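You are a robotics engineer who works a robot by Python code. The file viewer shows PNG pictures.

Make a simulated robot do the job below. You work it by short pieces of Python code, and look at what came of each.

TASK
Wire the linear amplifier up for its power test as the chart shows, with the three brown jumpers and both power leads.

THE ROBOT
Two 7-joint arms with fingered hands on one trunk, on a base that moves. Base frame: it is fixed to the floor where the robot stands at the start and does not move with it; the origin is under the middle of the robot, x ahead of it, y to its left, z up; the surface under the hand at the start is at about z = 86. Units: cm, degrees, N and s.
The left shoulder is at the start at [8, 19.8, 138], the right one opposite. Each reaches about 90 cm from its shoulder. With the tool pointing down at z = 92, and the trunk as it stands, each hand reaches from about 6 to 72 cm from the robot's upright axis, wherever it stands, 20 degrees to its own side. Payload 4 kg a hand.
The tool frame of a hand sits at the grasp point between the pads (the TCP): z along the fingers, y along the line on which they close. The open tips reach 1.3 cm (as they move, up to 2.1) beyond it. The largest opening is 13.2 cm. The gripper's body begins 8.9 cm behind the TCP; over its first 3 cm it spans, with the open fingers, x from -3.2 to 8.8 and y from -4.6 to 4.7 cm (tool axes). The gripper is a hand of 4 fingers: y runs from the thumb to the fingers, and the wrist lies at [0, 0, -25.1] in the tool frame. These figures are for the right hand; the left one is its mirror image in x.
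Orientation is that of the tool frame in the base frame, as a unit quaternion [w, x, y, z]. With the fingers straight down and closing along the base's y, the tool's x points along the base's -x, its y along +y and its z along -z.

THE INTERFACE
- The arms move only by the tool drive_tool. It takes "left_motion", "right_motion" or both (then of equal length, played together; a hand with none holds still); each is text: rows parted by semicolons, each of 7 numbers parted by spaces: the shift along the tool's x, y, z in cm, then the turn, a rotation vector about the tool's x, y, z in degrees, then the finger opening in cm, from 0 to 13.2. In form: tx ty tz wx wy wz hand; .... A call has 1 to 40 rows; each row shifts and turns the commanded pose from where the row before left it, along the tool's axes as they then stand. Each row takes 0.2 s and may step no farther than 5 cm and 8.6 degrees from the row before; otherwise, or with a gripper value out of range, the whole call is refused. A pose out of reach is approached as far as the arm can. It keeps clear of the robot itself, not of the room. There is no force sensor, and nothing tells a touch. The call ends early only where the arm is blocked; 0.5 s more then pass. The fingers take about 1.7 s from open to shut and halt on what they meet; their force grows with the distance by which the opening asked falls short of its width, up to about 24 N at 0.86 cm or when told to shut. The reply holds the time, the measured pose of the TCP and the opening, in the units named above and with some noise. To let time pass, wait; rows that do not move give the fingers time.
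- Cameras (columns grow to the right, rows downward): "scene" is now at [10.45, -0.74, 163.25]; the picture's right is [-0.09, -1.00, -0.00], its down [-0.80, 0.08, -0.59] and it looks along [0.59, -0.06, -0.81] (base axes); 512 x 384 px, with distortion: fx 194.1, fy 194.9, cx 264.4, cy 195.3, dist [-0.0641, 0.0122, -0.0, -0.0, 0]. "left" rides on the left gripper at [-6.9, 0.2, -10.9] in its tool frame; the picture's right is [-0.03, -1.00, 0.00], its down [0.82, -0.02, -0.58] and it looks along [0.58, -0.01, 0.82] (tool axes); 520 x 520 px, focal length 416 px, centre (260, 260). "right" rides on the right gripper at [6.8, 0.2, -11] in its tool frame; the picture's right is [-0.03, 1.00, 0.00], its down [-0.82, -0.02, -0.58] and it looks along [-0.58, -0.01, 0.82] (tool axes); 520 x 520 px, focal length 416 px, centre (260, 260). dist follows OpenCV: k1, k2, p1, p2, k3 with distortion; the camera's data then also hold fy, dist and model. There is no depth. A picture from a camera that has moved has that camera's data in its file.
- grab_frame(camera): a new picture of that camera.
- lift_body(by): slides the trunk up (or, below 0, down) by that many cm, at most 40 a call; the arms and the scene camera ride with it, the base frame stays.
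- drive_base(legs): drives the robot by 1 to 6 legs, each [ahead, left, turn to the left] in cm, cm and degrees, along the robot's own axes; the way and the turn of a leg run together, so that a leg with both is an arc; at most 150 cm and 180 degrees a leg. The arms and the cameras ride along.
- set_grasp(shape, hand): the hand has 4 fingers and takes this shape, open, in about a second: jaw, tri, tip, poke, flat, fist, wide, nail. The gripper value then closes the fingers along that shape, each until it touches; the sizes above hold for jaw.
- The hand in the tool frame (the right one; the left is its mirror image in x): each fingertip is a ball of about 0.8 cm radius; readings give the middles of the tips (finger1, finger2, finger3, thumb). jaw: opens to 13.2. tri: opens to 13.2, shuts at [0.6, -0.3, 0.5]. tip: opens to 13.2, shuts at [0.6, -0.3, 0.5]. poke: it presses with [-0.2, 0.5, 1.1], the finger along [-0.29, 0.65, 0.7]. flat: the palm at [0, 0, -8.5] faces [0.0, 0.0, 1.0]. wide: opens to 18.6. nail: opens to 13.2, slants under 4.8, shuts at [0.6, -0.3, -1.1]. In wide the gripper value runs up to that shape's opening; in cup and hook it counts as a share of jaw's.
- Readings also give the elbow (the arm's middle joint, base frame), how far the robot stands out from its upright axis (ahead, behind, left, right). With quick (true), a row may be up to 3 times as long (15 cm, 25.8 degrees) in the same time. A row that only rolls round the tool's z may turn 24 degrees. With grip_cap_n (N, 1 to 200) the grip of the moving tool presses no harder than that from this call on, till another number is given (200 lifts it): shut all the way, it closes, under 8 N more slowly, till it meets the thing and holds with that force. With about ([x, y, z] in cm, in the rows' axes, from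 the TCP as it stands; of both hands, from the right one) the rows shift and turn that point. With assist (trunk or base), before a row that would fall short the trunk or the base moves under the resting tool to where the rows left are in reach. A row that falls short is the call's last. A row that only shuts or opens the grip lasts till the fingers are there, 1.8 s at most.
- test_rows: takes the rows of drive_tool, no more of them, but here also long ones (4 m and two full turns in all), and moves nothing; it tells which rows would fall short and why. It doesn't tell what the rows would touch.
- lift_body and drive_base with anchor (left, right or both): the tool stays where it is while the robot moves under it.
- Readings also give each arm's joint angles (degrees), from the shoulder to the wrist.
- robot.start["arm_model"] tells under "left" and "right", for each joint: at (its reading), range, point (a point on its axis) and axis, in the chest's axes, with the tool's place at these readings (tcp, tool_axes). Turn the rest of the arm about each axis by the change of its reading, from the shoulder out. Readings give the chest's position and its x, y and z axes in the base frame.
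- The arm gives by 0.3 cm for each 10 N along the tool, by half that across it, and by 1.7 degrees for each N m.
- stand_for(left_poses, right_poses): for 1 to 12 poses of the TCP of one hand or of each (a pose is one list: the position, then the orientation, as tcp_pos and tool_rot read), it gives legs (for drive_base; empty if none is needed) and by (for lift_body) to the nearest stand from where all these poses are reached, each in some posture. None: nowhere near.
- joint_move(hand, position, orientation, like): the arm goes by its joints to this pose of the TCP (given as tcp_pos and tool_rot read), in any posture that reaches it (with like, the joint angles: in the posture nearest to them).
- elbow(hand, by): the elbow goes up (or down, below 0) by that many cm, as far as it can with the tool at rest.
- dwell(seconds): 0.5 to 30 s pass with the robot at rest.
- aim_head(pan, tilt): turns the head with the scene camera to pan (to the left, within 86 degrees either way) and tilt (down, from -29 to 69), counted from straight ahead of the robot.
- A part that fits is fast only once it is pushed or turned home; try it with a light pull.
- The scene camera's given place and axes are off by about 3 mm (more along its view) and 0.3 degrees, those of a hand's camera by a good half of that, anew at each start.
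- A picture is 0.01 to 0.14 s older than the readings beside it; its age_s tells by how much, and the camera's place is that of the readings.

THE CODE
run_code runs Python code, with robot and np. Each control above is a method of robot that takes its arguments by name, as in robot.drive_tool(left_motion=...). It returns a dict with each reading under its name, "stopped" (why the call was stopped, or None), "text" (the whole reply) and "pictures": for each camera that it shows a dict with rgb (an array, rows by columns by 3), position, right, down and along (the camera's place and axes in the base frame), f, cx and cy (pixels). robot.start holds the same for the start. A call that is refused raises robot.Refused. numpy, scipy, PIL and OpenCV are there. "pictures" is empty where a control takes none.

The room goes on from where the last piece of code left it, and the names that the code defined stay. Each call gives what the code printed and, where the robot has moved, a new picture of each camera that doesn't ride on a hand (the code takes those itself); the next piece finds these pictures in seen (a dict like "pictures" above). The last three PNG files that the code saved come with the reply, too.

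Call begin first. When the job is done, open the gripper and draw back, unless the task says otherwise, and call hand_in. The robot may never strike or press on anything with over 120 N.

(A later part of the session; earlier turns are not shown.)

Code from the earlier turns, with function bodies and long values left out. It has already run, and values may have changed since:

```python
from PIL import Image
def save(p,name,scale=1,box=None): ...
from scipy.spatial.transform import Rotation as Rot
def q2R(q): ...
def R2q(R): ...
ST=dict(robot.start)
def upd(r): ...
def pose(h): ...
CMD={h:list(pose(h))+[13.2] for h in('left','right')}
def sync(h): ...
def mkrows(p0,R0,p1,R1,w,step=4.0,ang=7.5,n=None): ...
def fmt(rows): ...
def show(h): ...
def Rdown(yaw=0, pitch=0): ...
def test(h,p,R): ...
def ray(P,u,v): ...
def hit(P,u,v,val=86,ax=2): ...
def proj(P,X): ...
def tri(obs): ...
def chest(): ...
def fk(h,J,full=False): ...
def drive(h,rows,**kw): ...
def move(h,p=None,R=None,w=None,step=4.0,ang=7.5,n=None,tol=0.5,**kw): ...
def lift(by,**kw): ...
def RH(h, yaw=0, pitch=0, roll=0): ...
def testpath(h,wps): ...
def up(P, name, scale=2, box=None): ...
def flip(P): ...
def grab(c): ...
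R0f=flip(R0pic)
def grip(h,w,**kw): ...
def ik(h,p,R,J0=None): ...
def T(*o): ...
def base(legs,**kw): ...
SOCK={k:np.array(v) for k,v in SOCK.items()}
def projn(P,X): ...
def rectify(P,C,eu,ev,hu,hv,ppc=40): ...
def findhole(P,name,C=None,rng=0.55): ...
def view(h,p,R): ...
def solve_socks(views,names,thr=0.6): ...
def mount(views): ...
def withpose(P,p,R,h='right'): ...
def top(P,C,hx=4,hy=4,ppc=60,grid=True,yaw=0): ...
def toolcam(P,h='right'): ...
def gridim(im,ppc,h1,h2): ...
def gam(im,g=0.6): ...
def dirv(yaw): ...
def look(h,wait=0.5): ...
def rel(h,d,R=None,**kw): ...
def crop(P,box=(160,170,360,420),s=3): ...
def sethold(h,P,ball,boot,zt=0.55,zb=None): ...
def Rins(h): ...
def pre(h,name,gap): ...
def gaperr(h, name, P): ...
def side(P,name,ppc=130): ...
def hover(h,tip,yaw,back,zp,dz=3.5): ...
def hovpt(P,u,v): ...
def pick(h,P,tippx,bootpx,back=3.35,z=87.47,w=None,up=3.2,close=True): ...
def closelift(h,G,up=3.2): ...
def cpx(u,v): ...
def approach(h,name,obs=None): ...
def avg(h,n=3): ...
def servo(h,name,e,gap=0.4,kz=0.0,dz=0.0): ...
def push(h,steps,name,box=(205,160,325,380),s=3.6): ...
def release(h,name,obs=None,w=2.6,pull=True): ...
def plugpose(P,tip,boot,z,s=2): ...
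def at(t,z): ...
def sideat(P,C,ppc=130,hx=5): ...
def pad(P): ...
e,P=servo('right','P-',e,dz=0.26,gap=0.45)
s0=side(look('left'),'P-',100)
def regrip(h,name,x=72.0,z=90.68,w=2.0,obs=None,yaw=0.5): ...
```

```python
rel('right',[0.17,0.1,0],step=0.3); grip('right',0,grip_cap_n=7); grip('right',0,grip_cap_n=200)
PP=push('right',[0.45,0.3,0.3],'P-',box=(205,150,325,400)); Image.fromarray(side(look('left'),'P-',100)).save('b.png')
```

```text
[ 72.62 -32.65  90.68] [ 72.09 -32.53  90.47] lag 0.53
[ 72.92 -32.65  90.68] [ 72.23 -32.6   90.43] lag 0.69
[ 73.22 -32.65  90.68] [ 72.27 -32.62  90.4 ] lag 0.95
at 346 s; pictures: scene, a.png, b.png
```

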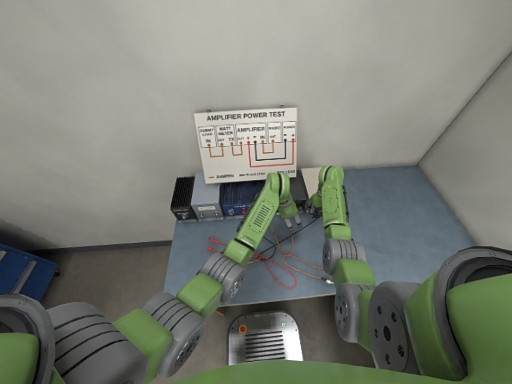

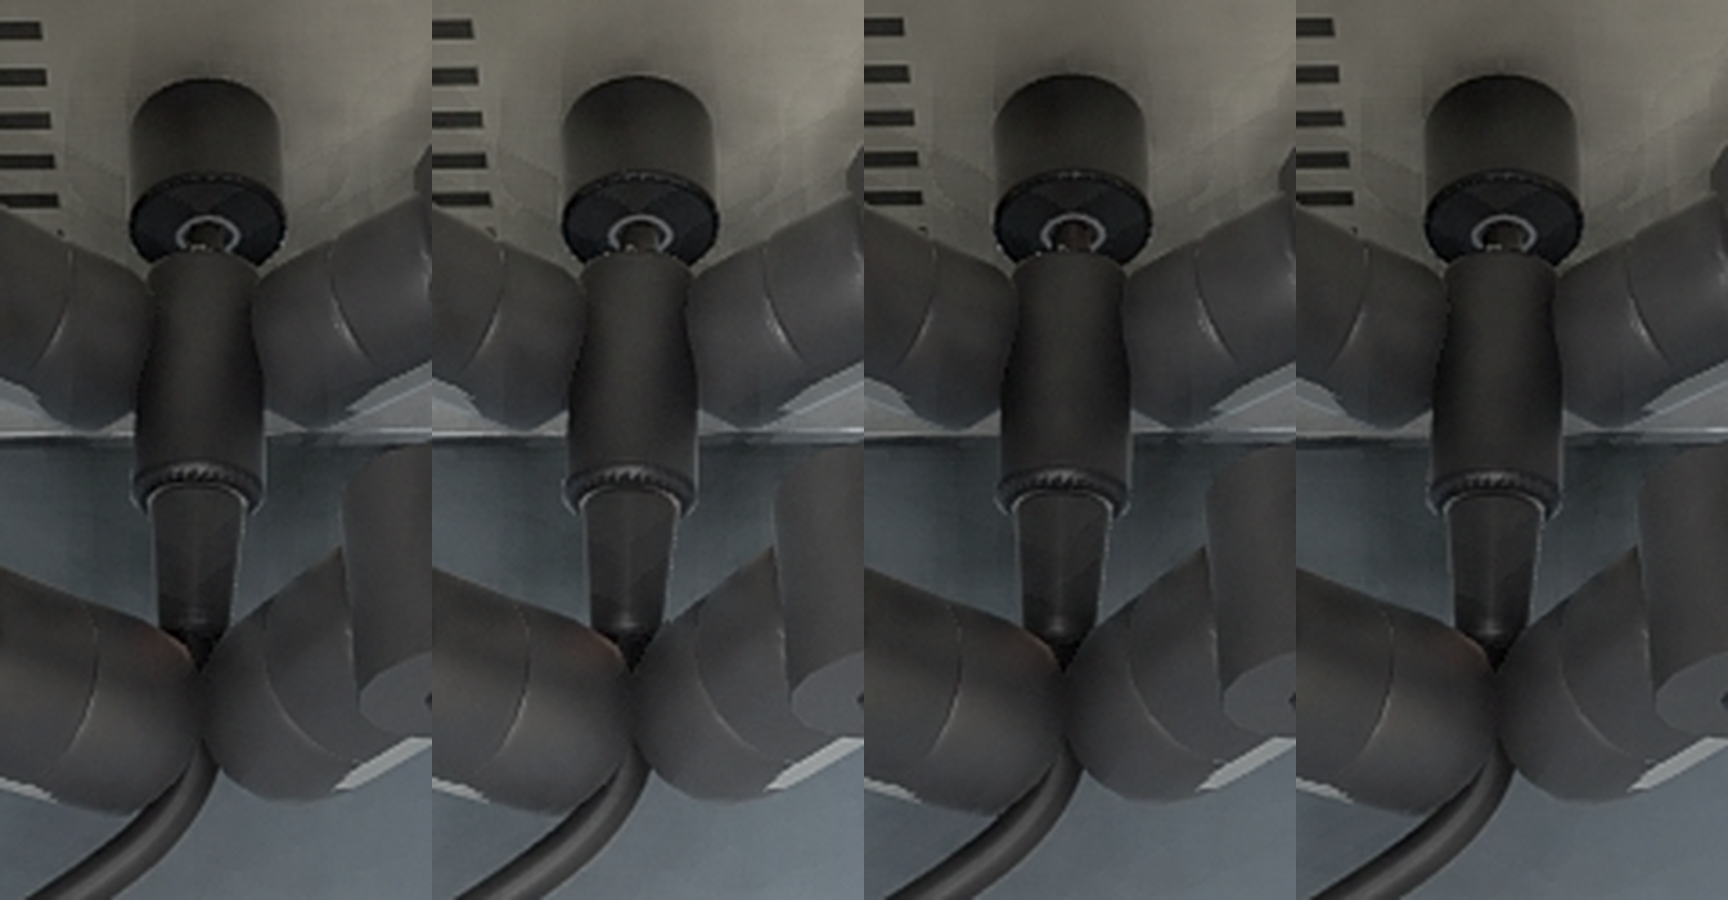

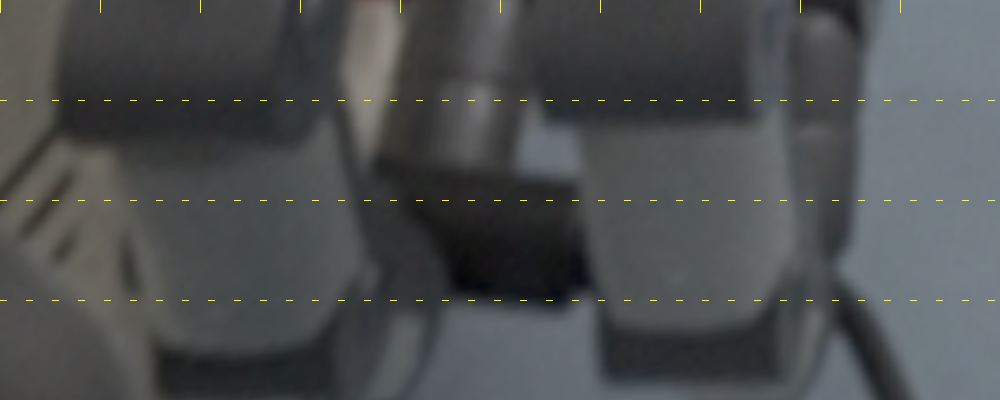

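```python
rel('right',[-0.45,0,0],step=0.25,tol=2); rel('right',[0,0,0.35],step=0.2,tol=2); s0=side(look('left'),'P-',100)
PP=push('right',[0.25,0.2],'P-',box=(205,150,325,400)); Image.fromarray(np.vstack([s0,side(look('left'),'P-',100)])).save('b.png')
```

```text
[ 73.02 -32.65  91.03] [ 72.28 -32.56  90.55] lag 0.74
[ 73.22 -32.65  91.03] [ 72.51 -32.63  90.64] lag 0.71
at 354 s; pictures: scene, a.png, b.png
```

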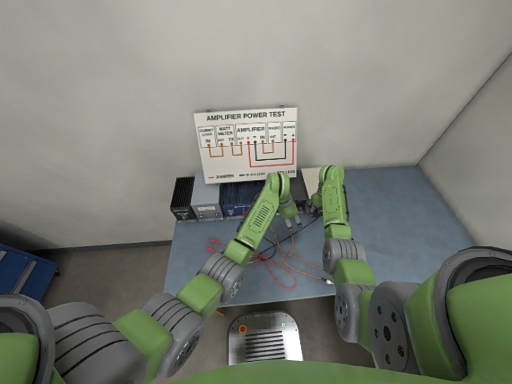

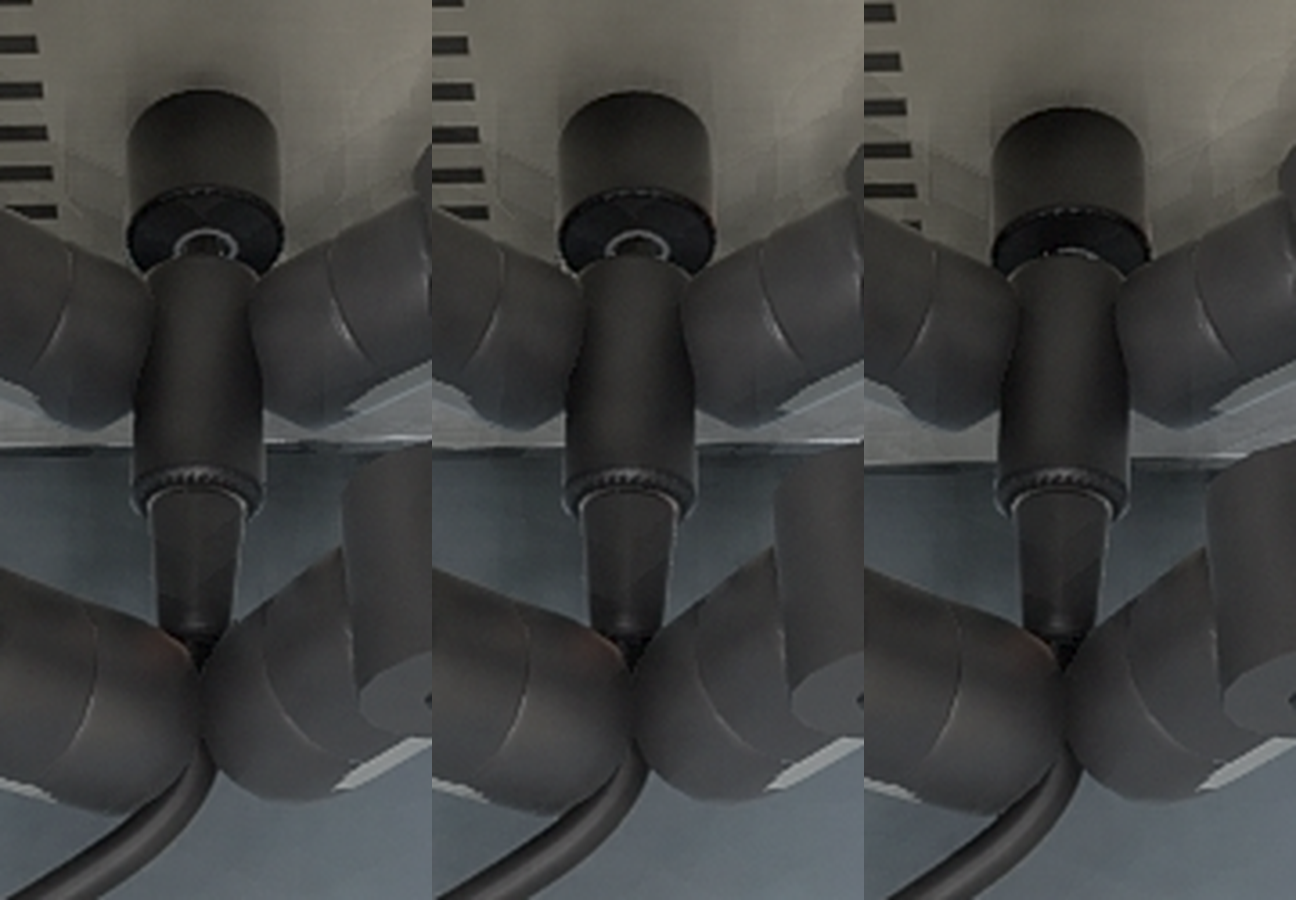

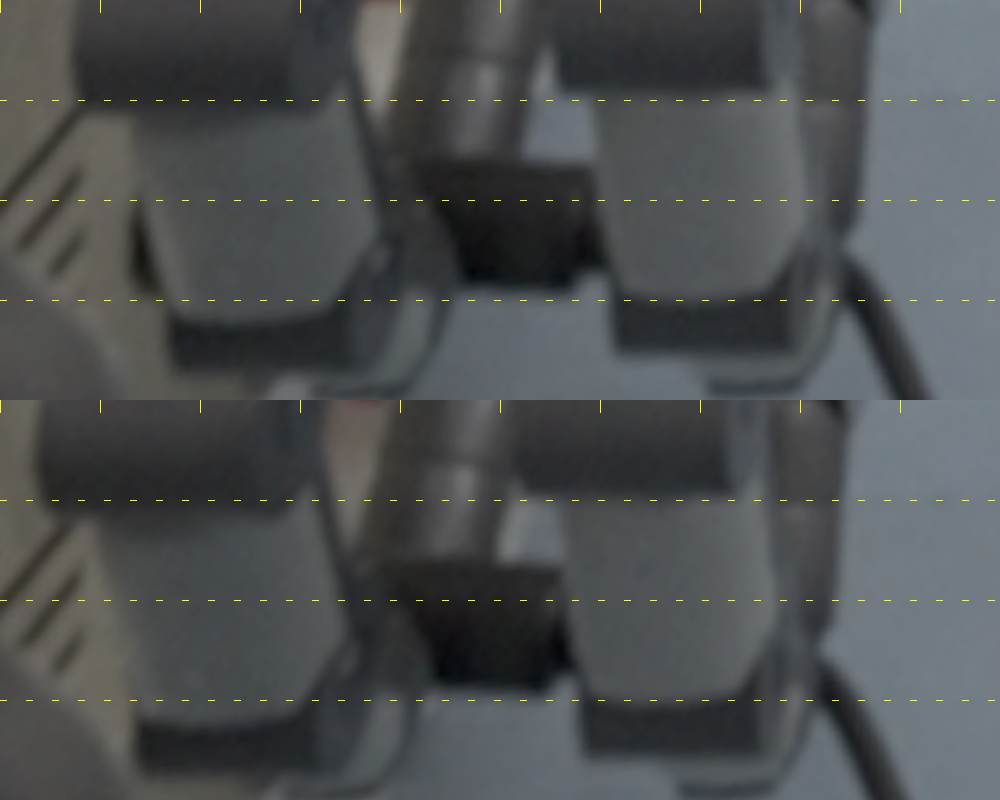

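```python
rel('right',[0,0,0.2],step=0.2,tol=2); s0=side(look('left'),'P-',100)
PP=push('right',[0.2,0.15],'P-',box=(205,150,325,400)); Image.fromarray(np.vstack([s0,side(look('left'),'P-',100)])).save('b.png')
print(np.degrees(Rot.from_matrix(pose('right')[1]@CMD['right'][1].T).as_rotvec()),ST['right_fingertips'])
```

```text
[ 73.42 -32.65  91.23] [ 72.67 -32.67  90.7 ] lag 0.75
[ 73.57 -32.65  91.23] [ 72.7  -32.67  90.67] lag 0.87
[ 0.23  0.8  -0.5 ] [[1.71, 0.82, 0.6], [-1.8, 0.99, 0.49], [-1.85, -1.08, 0.41], [1.78, -0.65, 0.63]]
at 359 s; pictures: scene, a.png, b.png
```

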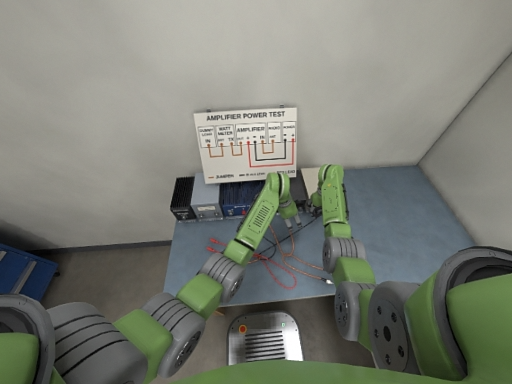

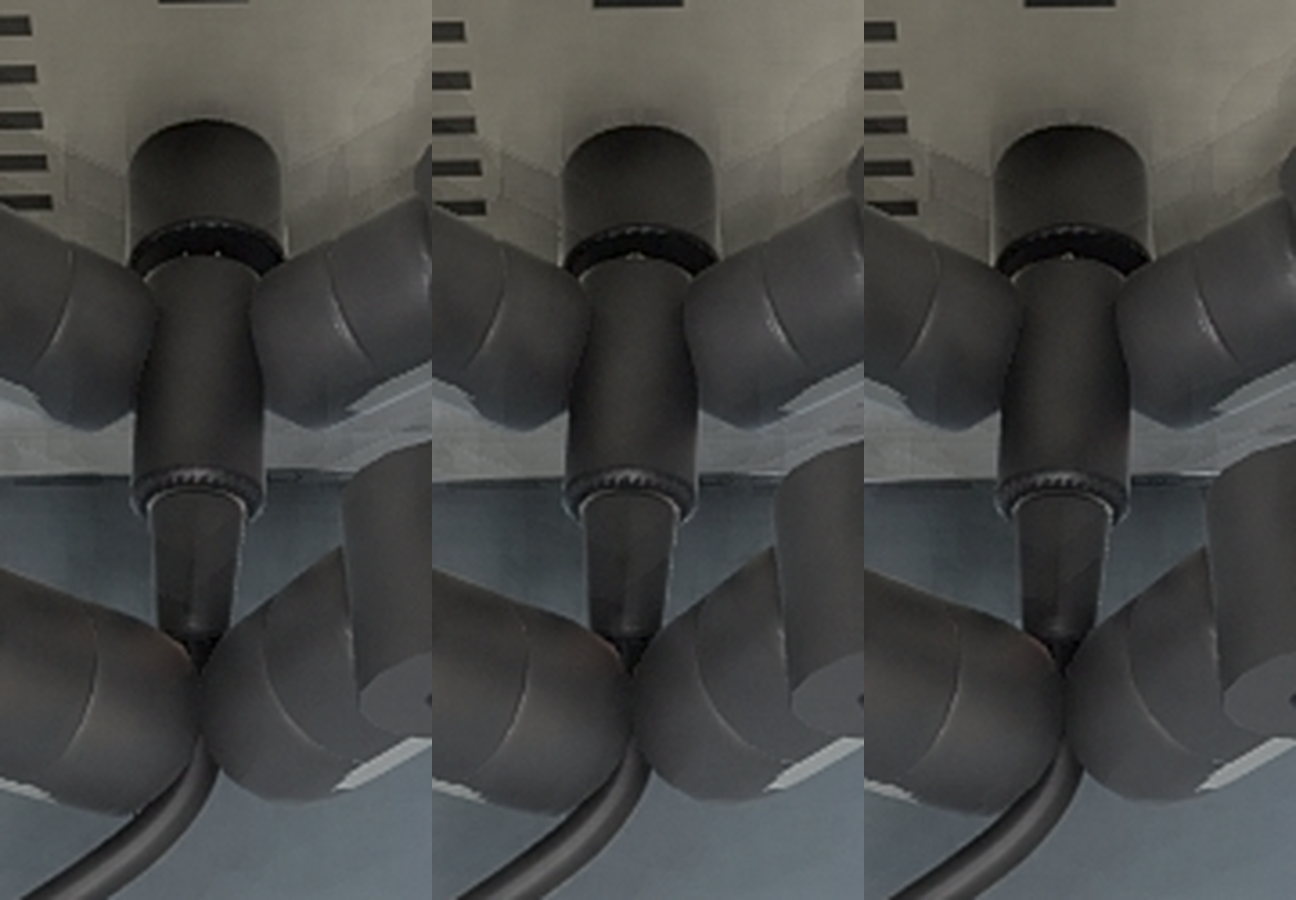

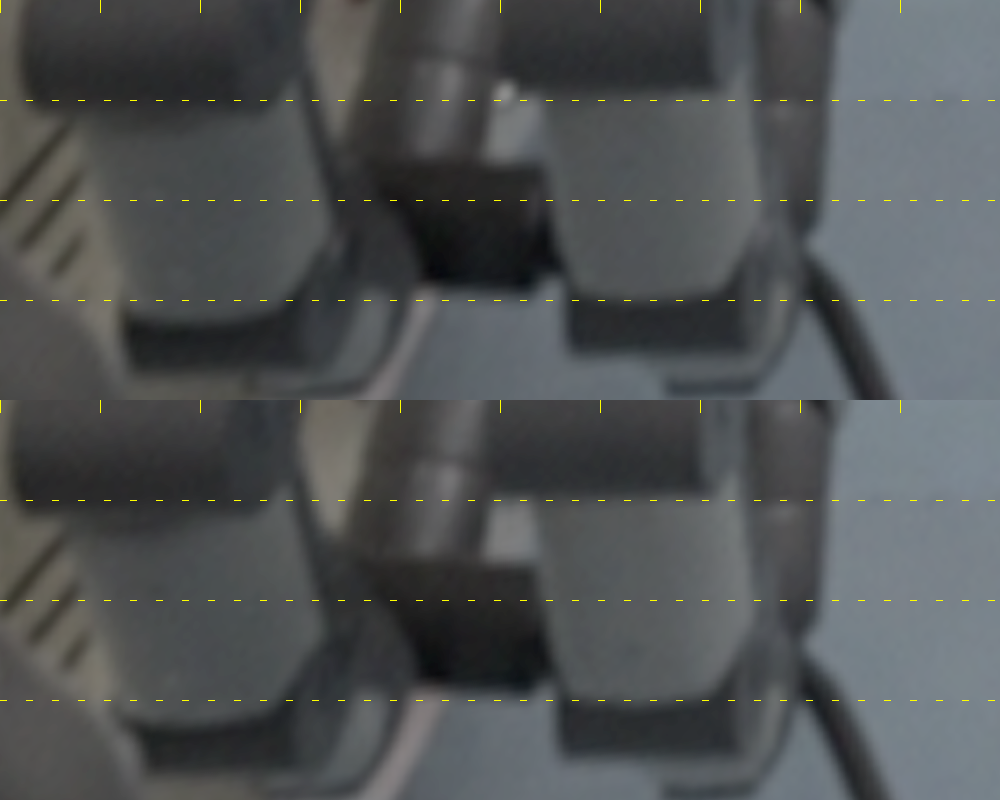

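```python
def release(h,name,obs=None,w=2.6,pull=False):
    p=CMD[h][0].copy(); m=pose(h)[0]; p[0]=m[0]+0.2; p[2]=m[2]+0.15; move(h,p,step=0.3,tol=2)
    if pull:
        grip(h,0,grip_cap_n=2); rel(h,[-0.5,0,0],step=0.2,tol=2)
    grip(h,w,grip_cap_n=200); rel(h,[-0.3,0,0.3],step=0.5); rel(h,[-0.5,0,4],step=1.5)
    if obs: Image.fromarray(side(avg(obs),name)).save('b.png')
    r=look(h); Image.fromarray(crop(r,(190,200,340,420),5)).save('a.png'); return r
r2=release('right','P-','left',w=2.0)
```

```text
at 364 s; pictures: scene, b.png, a.png
```

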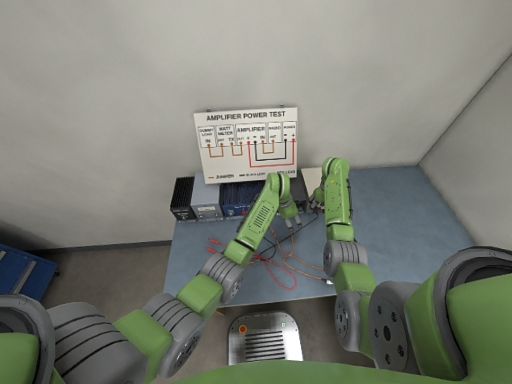

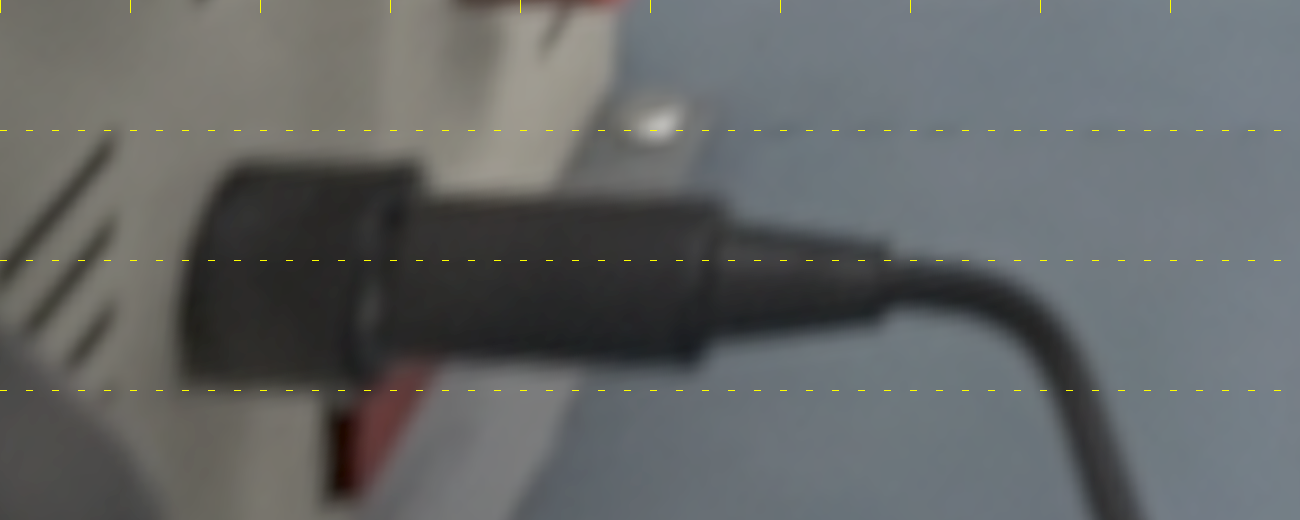

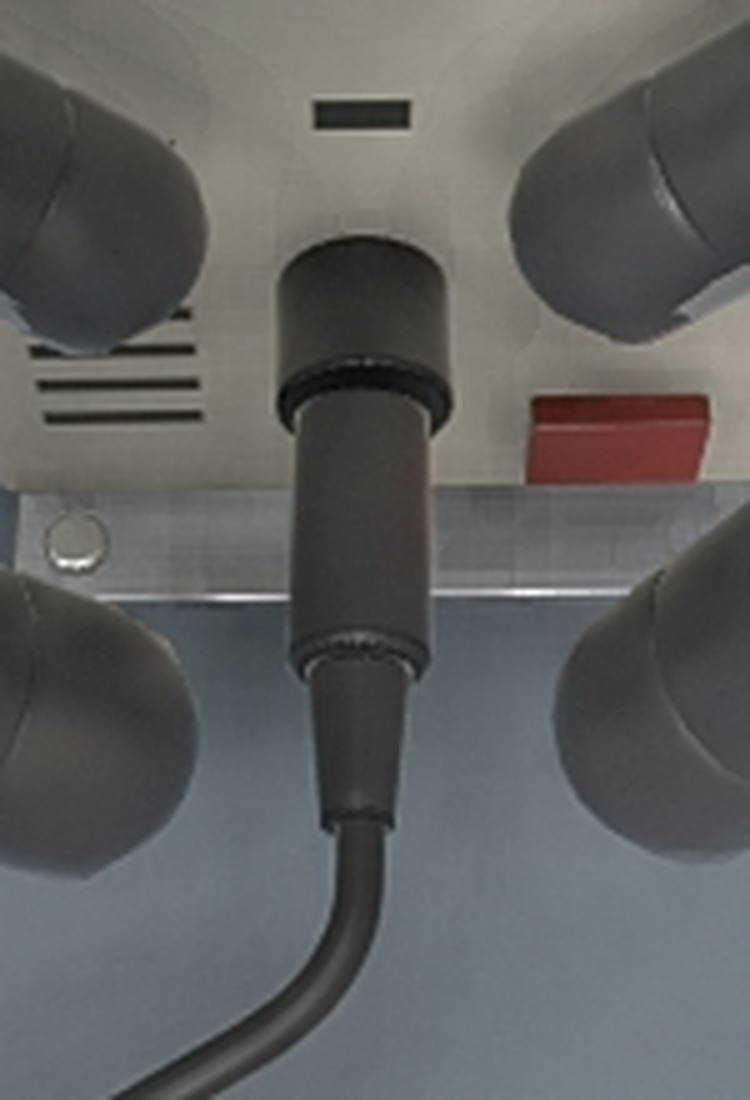

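```python
move('left',[65,-15,103]); move('left',[60,10,106],RH('left',-60,15)); move('left',[56,38,106],RH('left',-20,12))
move('right',[66,-30,101],RH('right',0,0)); grip('right',13.2)
for p,R in (([48,-20,104],RH('right',0,3)),([48,4,104],RH('right',0,3))): testpath('right',[(p,R)])
move('right',[48,-20,103],RH('right',0,3)); P=look('right'); save(P,'a.png',2)
move('right',[48,5,103],RH('right',0,3)); P2=look('right'); save(P2,'b.png',2)
move('right',[55,-38,104],RH('right',0,5)); S=look('scene') if False else grab('scene'); save(S,'c.png',6,(160,170,380,310))
```

```text
every row is in reach
every row is in reach
!! ["right hand out of reach, approached as far as the arm can: row 8 (row 8: the arm would meet the robot's body; short by 0.9 cm and 0.0 degrees)"]
  err [-2.08 12.8  -0.33] 0.5
at 381 s; pictures: scene, a.png, b.png, c.png
```

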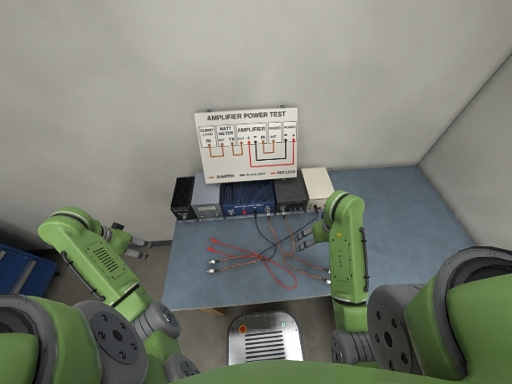

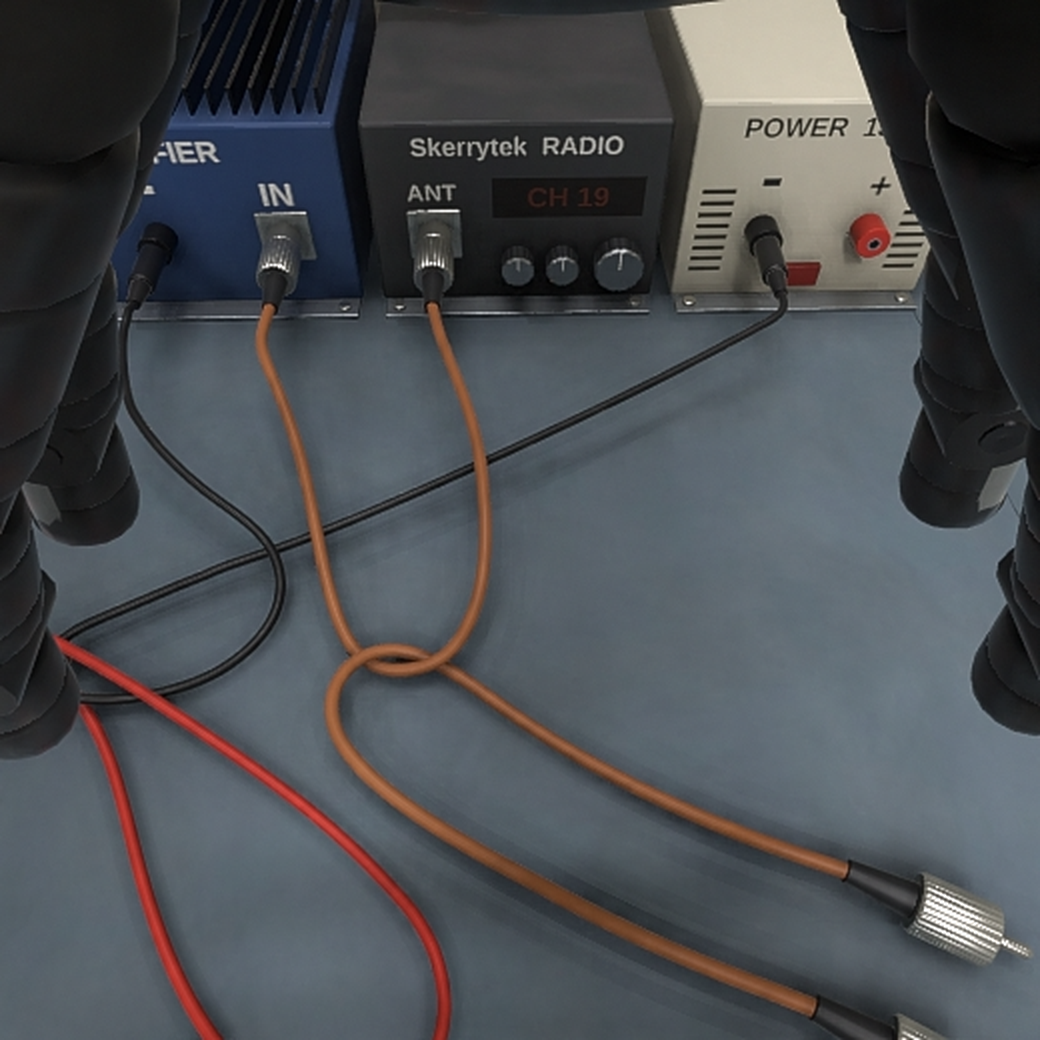

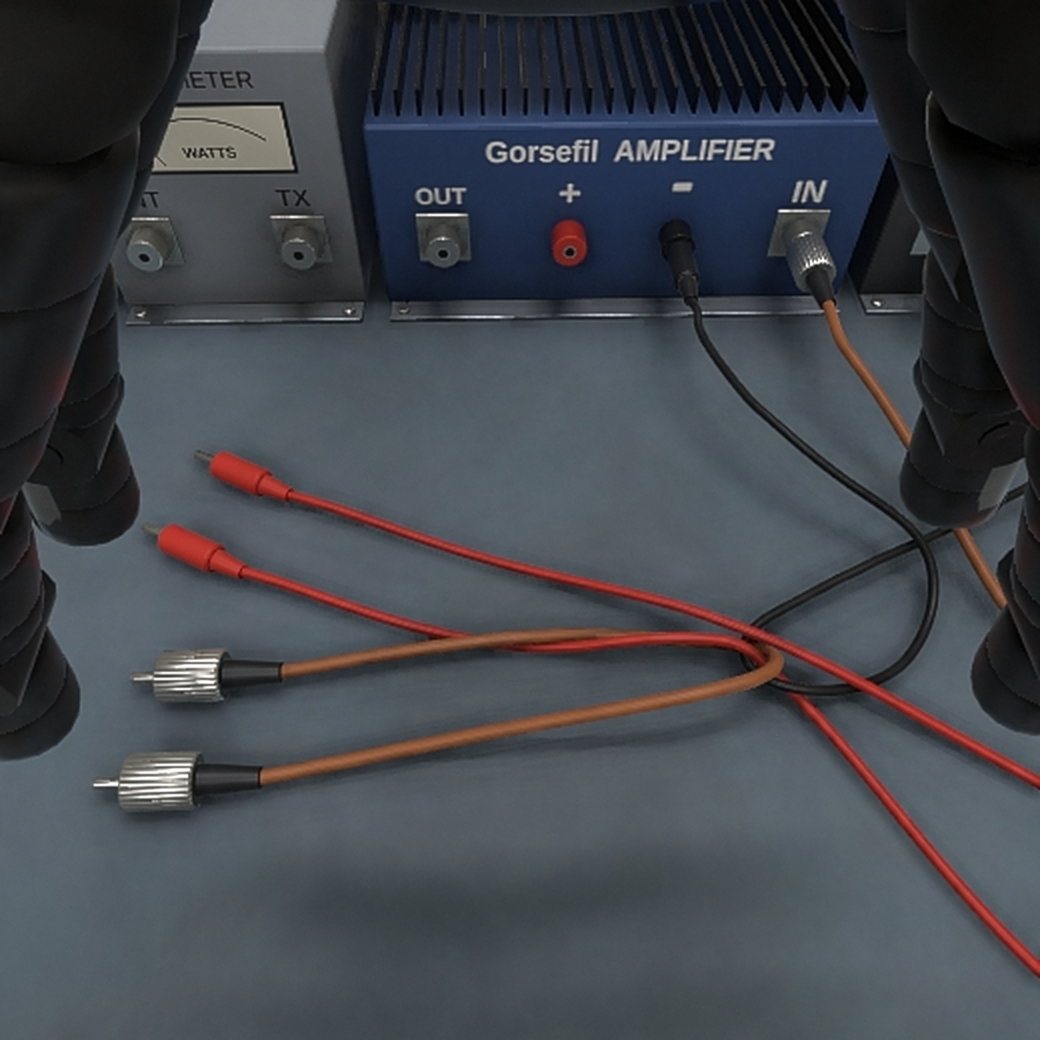

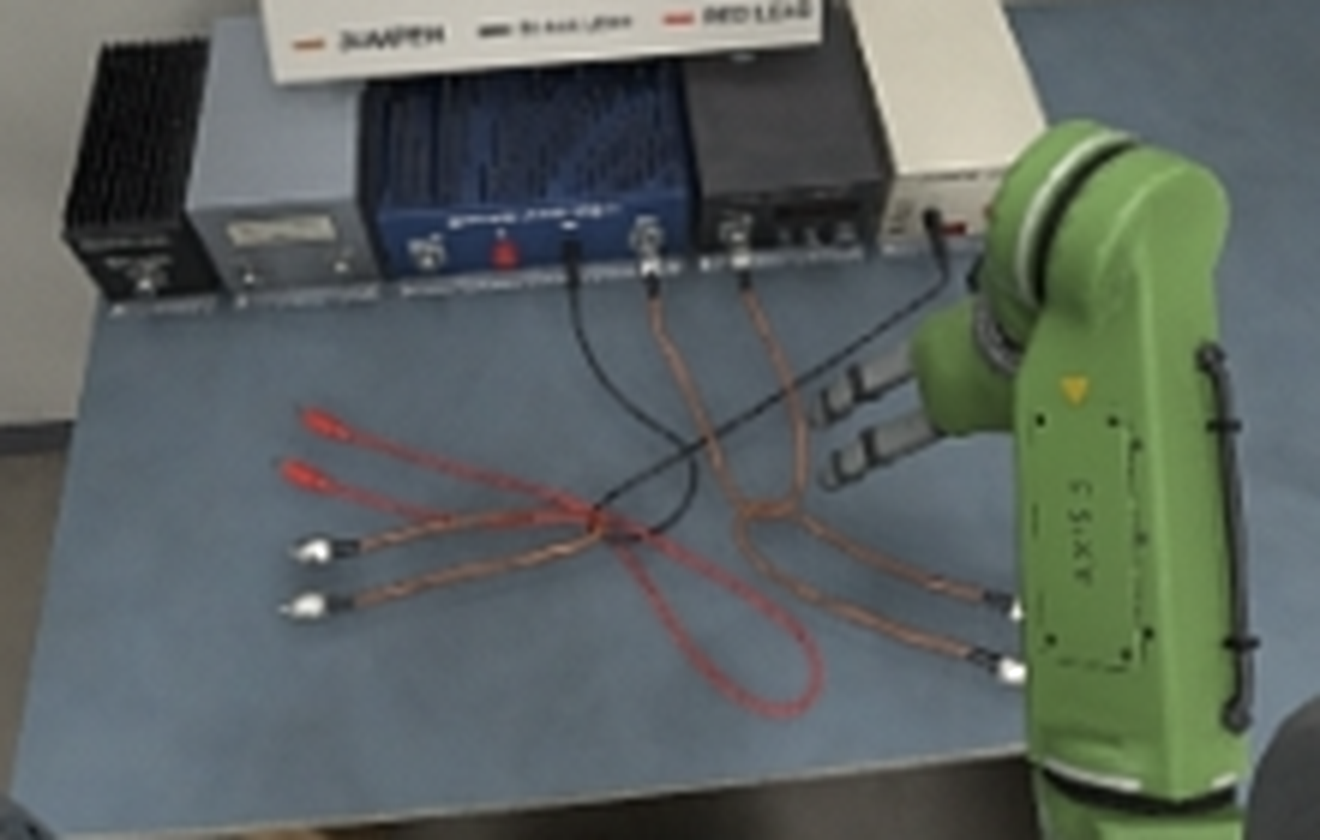

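```python
tC,yC=plugpose(R0f,(780-224,780-277),(780-348,780-327),86.95,s=1.5)
print(plugpose(P,(1030,953),(848,870),86.95), hit(P,815/2,1006/2,86.95))
testpath('right',[([60,-30,102],RH('right',0,5)),([58,-52,103],RH('right',0,8))])
```

```text
tip [ 41.34 -32.69  86.95] yaw -116.6 len 5.30
tip [ 44.99 -34.67  86.95] yaw -117.7 len 5.18
(array([ 44.99, -34.67,  86.95]), np.float64(-117.67682749676315)) [ 43.86 -28.19  86.95]
every row is in reach
at 381 s; pictures: scene
```

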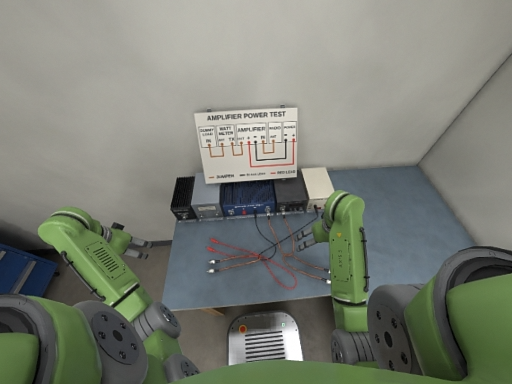

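```python
move('right',[60,-30,102],RH('right',0,5)); move('right',[60,-56,103],RH('right',0,10)); show('right')
g=tC-3.3*dirv(yC)
w=[([56,10,101],RH('left',-60,3)),([50,-15,99],RH('left',-100,0)),(at(g,92),RH('left',yC)),(at(g,87.4),RH('left',yC)),(at(g,95),RH('left',yC))]
testpath('left',w)
w2=w+[([43,-18,97],RH('left',-170)),([44,0,97],RH('left',-220))]
testpath('left',w2)
w3=w+[([43,-18,97],RH('left',-90)),([44,0,97],RH('left',-10)),([45,20,97],RH('left',50)),([45,40,97],RH('left',70)),([45,58,97],RH('left',80))]
testpath('left',w3)
for p,yaw in[(at(g,87.5),yC),([44,0,97],-10),([45,20,97],50),([45,58,97],80),([45,20,97],-260)]: print(ik('left',np.array(p,float),RH('left',yaw)))
```

```text
err [-0.06 -0.5  -0.27] 0.4
right p [ 59.94 -56.5  102.73] x [-0.99 -0.   -0.17] y [-0.  1.  0.] z [ 0.17  0.   -0.99] w 13.19 J [48.0, 0.7, 55.0, 57.3, 137.0, 135.1, -5.8] t 384.4
left hand would fall short: row 8, 9, 10 (row 8: the arm would meet the other arm; short by 0.9 cm and 1.0 degrees; the last pose is in reach with the trunk moved by -5.0 cm; with assist the robot looks for a place from which the rows are in reach)
left hand would fall short: row 8, 9, 10 (row 8: the arm would meet the other arm; short by 0.9 cm and 1.0 degrees; another posture of the arm reaches the last pose; with assist the robot looks for a place from which the rows are in reach)
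left hand would fall short: row 8, 9, 10, 20 (row 8: the arm would meet the other arm; short by 0.9 cm and 1.0 degrees; another posture of the arm reaches the last pose; with assist the robot looks for a place from which the rows are in reach)
(array([-69.,  17.,  30.,  41., 146., 106.,   9.]), 0.0)
(array([-41., -38.,  47., 104., 118., 151.,  59.]), 0.0)
(array([  9., -45.,  42., 116., 119., 149.,  70.]), 0.0)
(array([ 64.,   3.,  43.,  60., 129., 136.,  55.]), 0.0)
(array([  9., -35.,  28., 125., 110., 159., 111.]), 0.01)
at 384 s; pictures: scene
```

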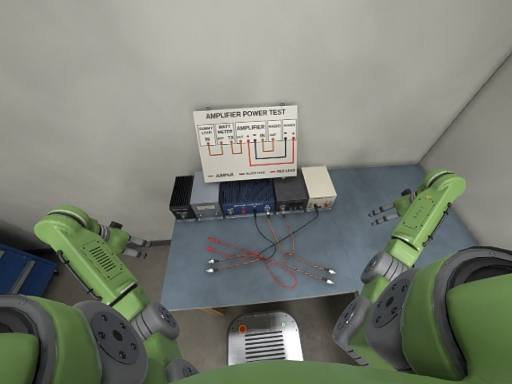

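```python
yR=yC+180
w=[([54,-38,99],RH('right',30,3)),(at(g,92),RH('right',yR)),(at(g,87.4),RH('right',yR)),(at(g,92),RH('right',yR)),([41,-18,94],RH('right',15)),([42,-5,94],RH('right',-35)),([44,8,94],RH('right',-70)),([44,18,92],RH('right',-85)),([44,18,87.5],RH('right',-85))]
testpath('right',w)
for p,R in w: print(p,ik('right',np.array(p,float),R))
```

```text
right hand would fall short: row 5, 7, 8, 9, 10, 11, 12, 13, 14, 15, 16, 17 (row 5: the arm would meet the robot's body; short by 4.5 cm and 0.0 degrees; another posture of the arm reaches the last pose; with assist the robot looks for a place from which the rows are in reach)
[54, -38, 99] (array([ 30., -36.,  69.,  78., 128., 141., -23.]), 0.0)
[ 42.82 -29.74  92.  ] (array([ 22., -56.,  52., 103., 137., 123., -37.]), 0.0)
[ 42.82 -29.74  87.4 ] (array([ 22., -52.,  46.,  98., 143., 113., -32.]), 0.0)
[ 42.82 -29.74  92.  ] (array([ 22., -56.,  52., 103., 137., 123., -37.]), 0.0)
[41, -18, 94] (array([-16., -53.,  40., 118., 132., 132.,  43.]), 0.0)
[42, -5, 94] (array([-46., -32.,  33., 111., 122., 145., 113.]), 0.0)
[44, 8, 94] (array([-58.,  -9.,  28.,  92., 121., 146., 160.]), 0.0)
[44, 18, 92] (array([-63.,  29., -12.,  91., 117., 152., 170.]), 3.28)
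[44, 18, 87.5] (array([-61.,  29., -12.,  85., 127., 142., 170.]), 5.68)
at 384 s; pictures: scene
```

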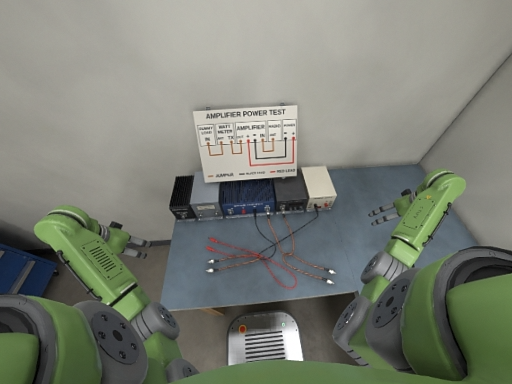

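```python
move('right',[62,-45,103],RH('right',0,10)); move('left',[60,38,106],RH('left',-20,12))
base([[-12,0,0]])
w=[([47,-35,99],RH('right',30,3)),(at(g,92),RH('right',yR)),(at(g,87.4),RH('right',yR)),(at(g,92),RH('right',yR)),([41,-18,94],RH('right',15)),([42,-5,94],RH('right',-35)),([43.5,8,93],RH('right',-70)),([43.5,12,91],RH('right',-75)),([43.5,12,87.5],RH('right',-75))]
testpath('right',w)
for p,R in w[-2:]: print(p,ik('right',np.array(p,float),R))
print(ik('left',np.array([43.5,12,87.5]),RH('left',105)),ik('left',np.array([43.5,12,93]),RH('left',105)))
```

```text
base [4.85, -2.96, 0.2] [4.79, -3.09, 142.75]
every row is in reach
[43.5, 12, 91] (array([-48.,  12.,  21.,  67., 137., 125., 170.]), 0.01)
[43.5, 12, 87.5] (array([-48.,  28., -12.,  81., 139., 121., 170.]), 0.69)
(array([ -9., -23.,  35.,  86., 138., 122., 162.]), 0.0) (array([ -9., -21.,  34.,  97., 126., 141., 149.]), 0.01)
at 390 s; pictures: scene
```

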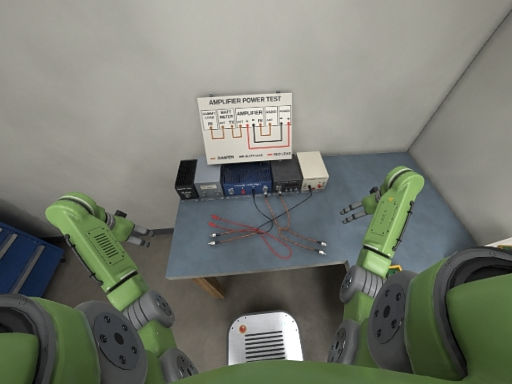

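```python
move('right',*w[0],w=2.6)
P=hover('right',tC-5.3*dirv(yC),yR,2.0,86.95)
```

```text
err [ 0.46 -0.04 -0.39] 0.3
  err [ 0.37  0.21 -0.47] 0.3
read-cmd [ 0.34  0.18 -0.44] 2.58
at 394 s; pictures: scene, a.png
```

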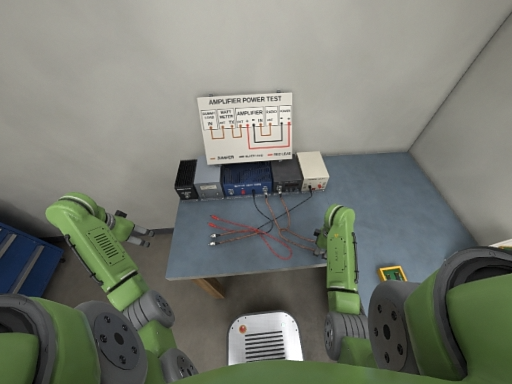

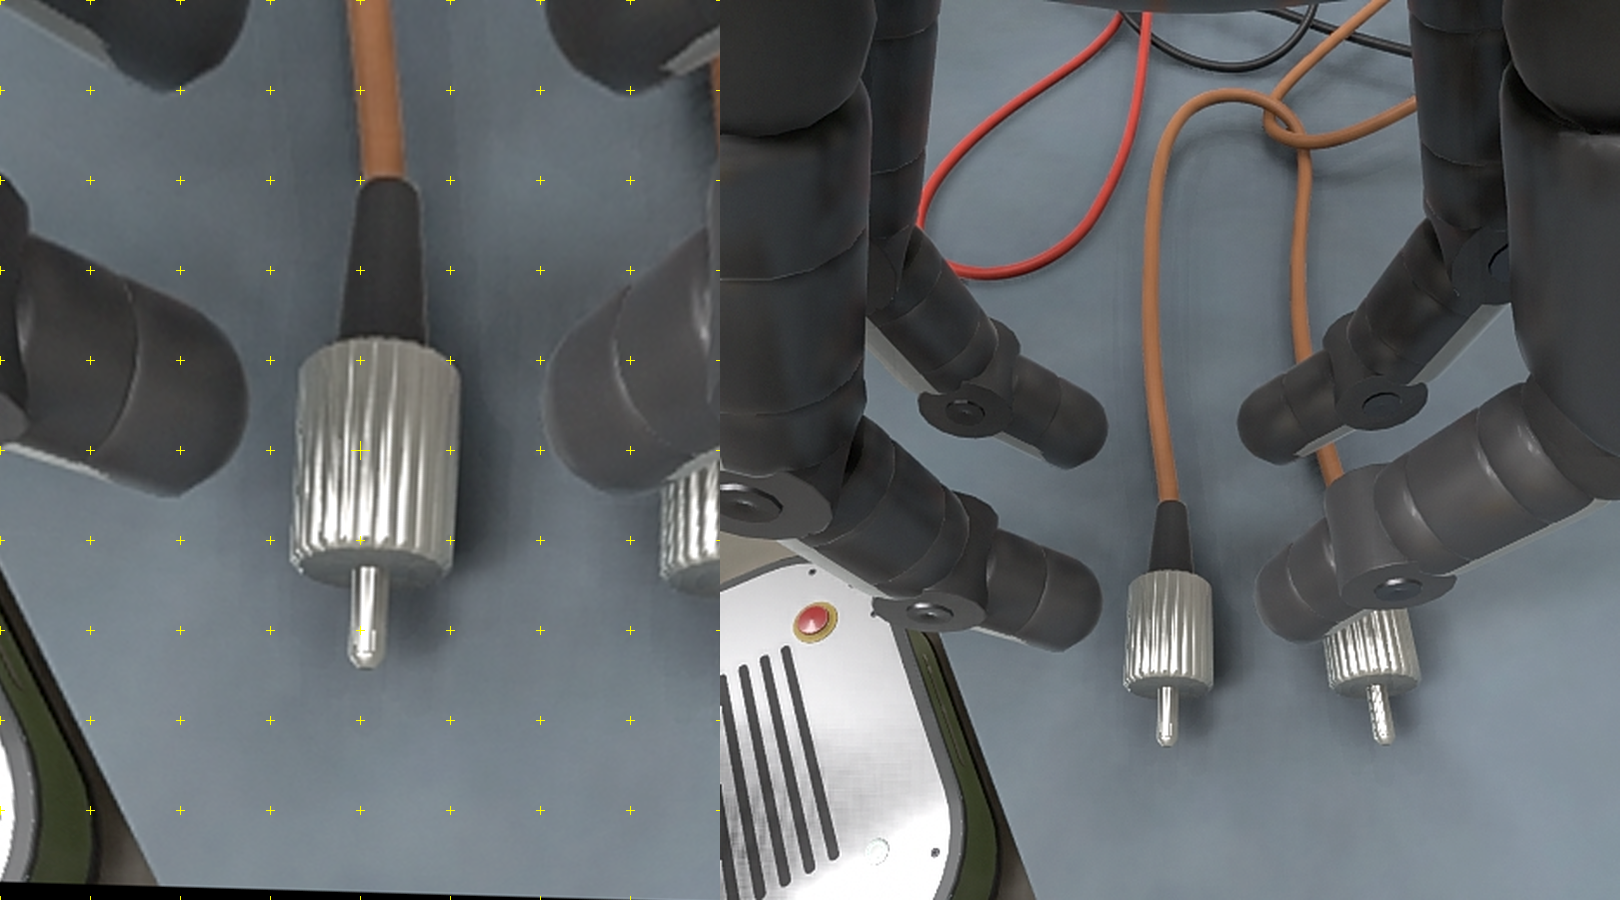

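```python
CMD['right'][0]=CMD['right'][0]+np.array([0.33,0.12,-0.38])
G2=pick('right',P,(388,178),(366,668),back=2.1,z=87.6,w=2.3,up=4)
```

```text
tip [ 44.01 -28.07  86.95] yaw 60.8 len 5.45
down [ 42.96 -30.24  87.58]
0.96 [[1.86, 1.34, 0.39], [-1.82, 0.81, 0.52], [-1.86, -0.78, 0.42], [1.84, -1.35, 0.51]]
at 400 s; pictures: scene, a.png
```

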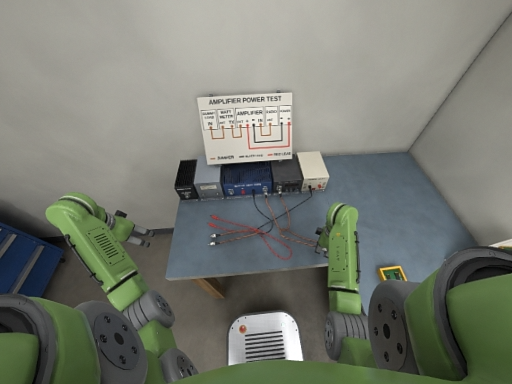

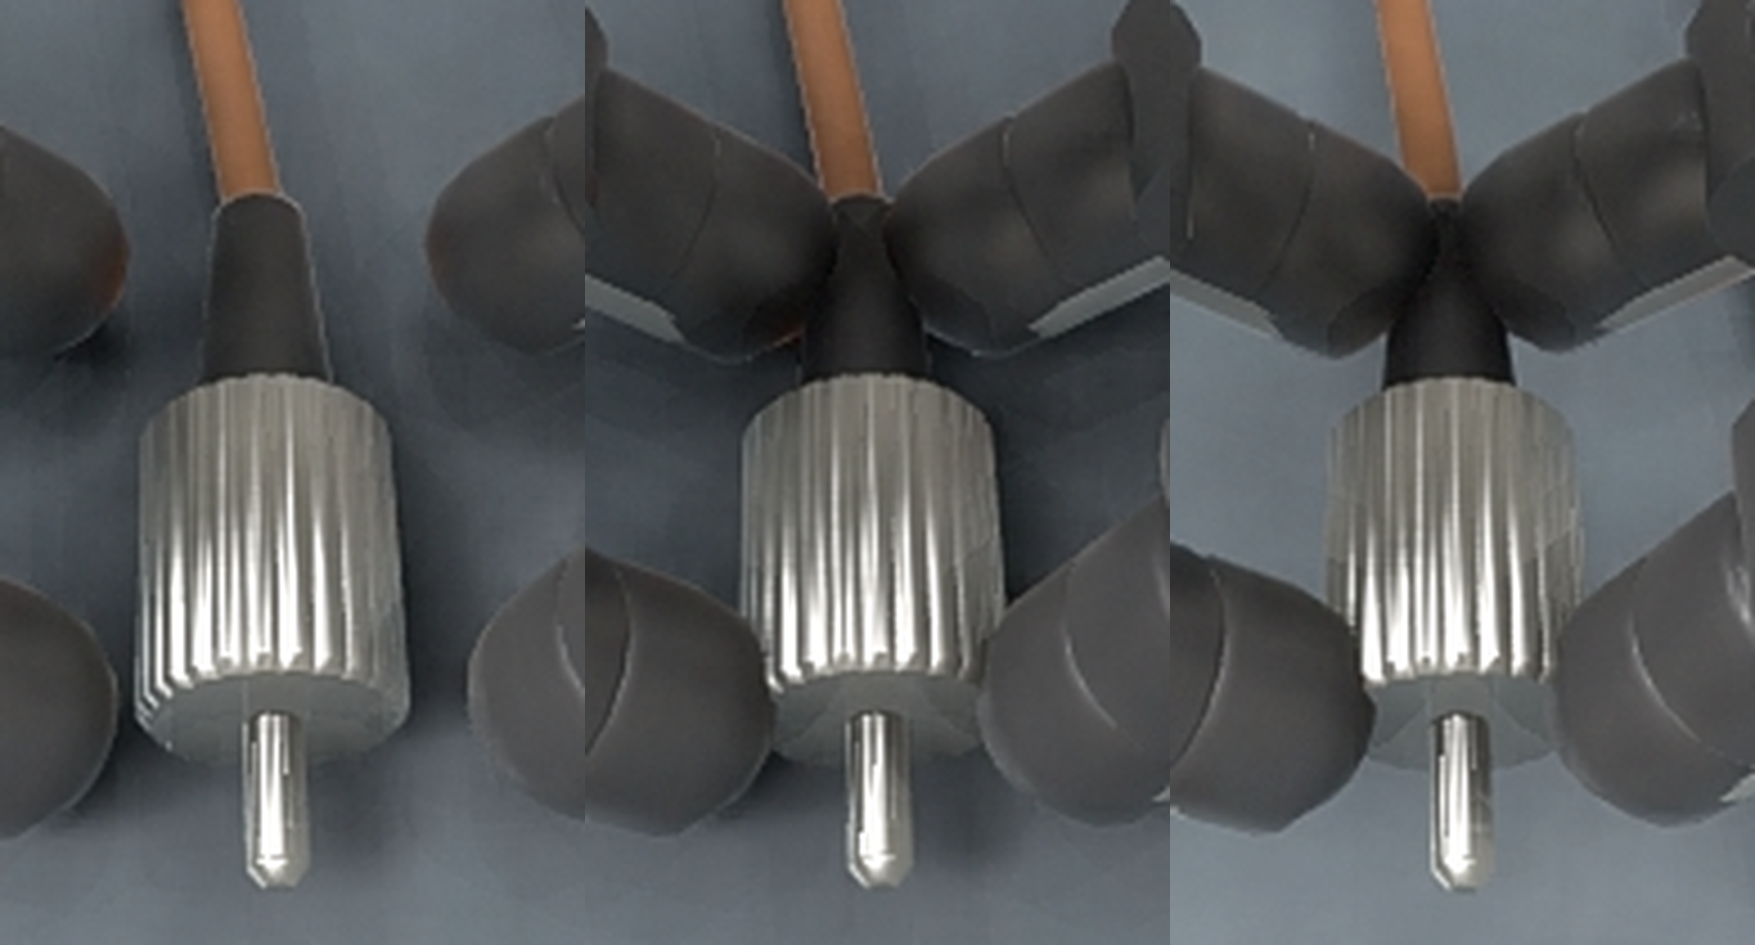

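```python
w=[([39.5,-22,96],RH('right',30)),([39,-12,96],RH('right',-10)),([41,-3,95],RH('right',-45)),([43.5,7,93],RH('right',-68)),([43.5,11,91],RH('right',-72))]
if testpath('right',w):
    for p,R in w[:3]: move('right',p,R,step=2)
    P=look('right'); 
    for p,R in w[3:]: move('right',p,R,step=1.5)
    P2=look('right'); Image.fromarray(np.hstack([P['rgb'],P2['rgb']])).resize((1664,832),Image.LANCZOS).save('a.png'); show('right')
```

```text
every row is in reach
right p [43.44 10.74 91.03] x [-0.31  0.95  0.  ] y [ 0.95  0.31 -0.01] z [-0.01  0.   -1.  ] w 0.86 J [-47.6, 13.0, 12.7, 77.3, 133.7, 129.3, 163.2] t 409.8
at 410 s; pictures: scene, a.png
```

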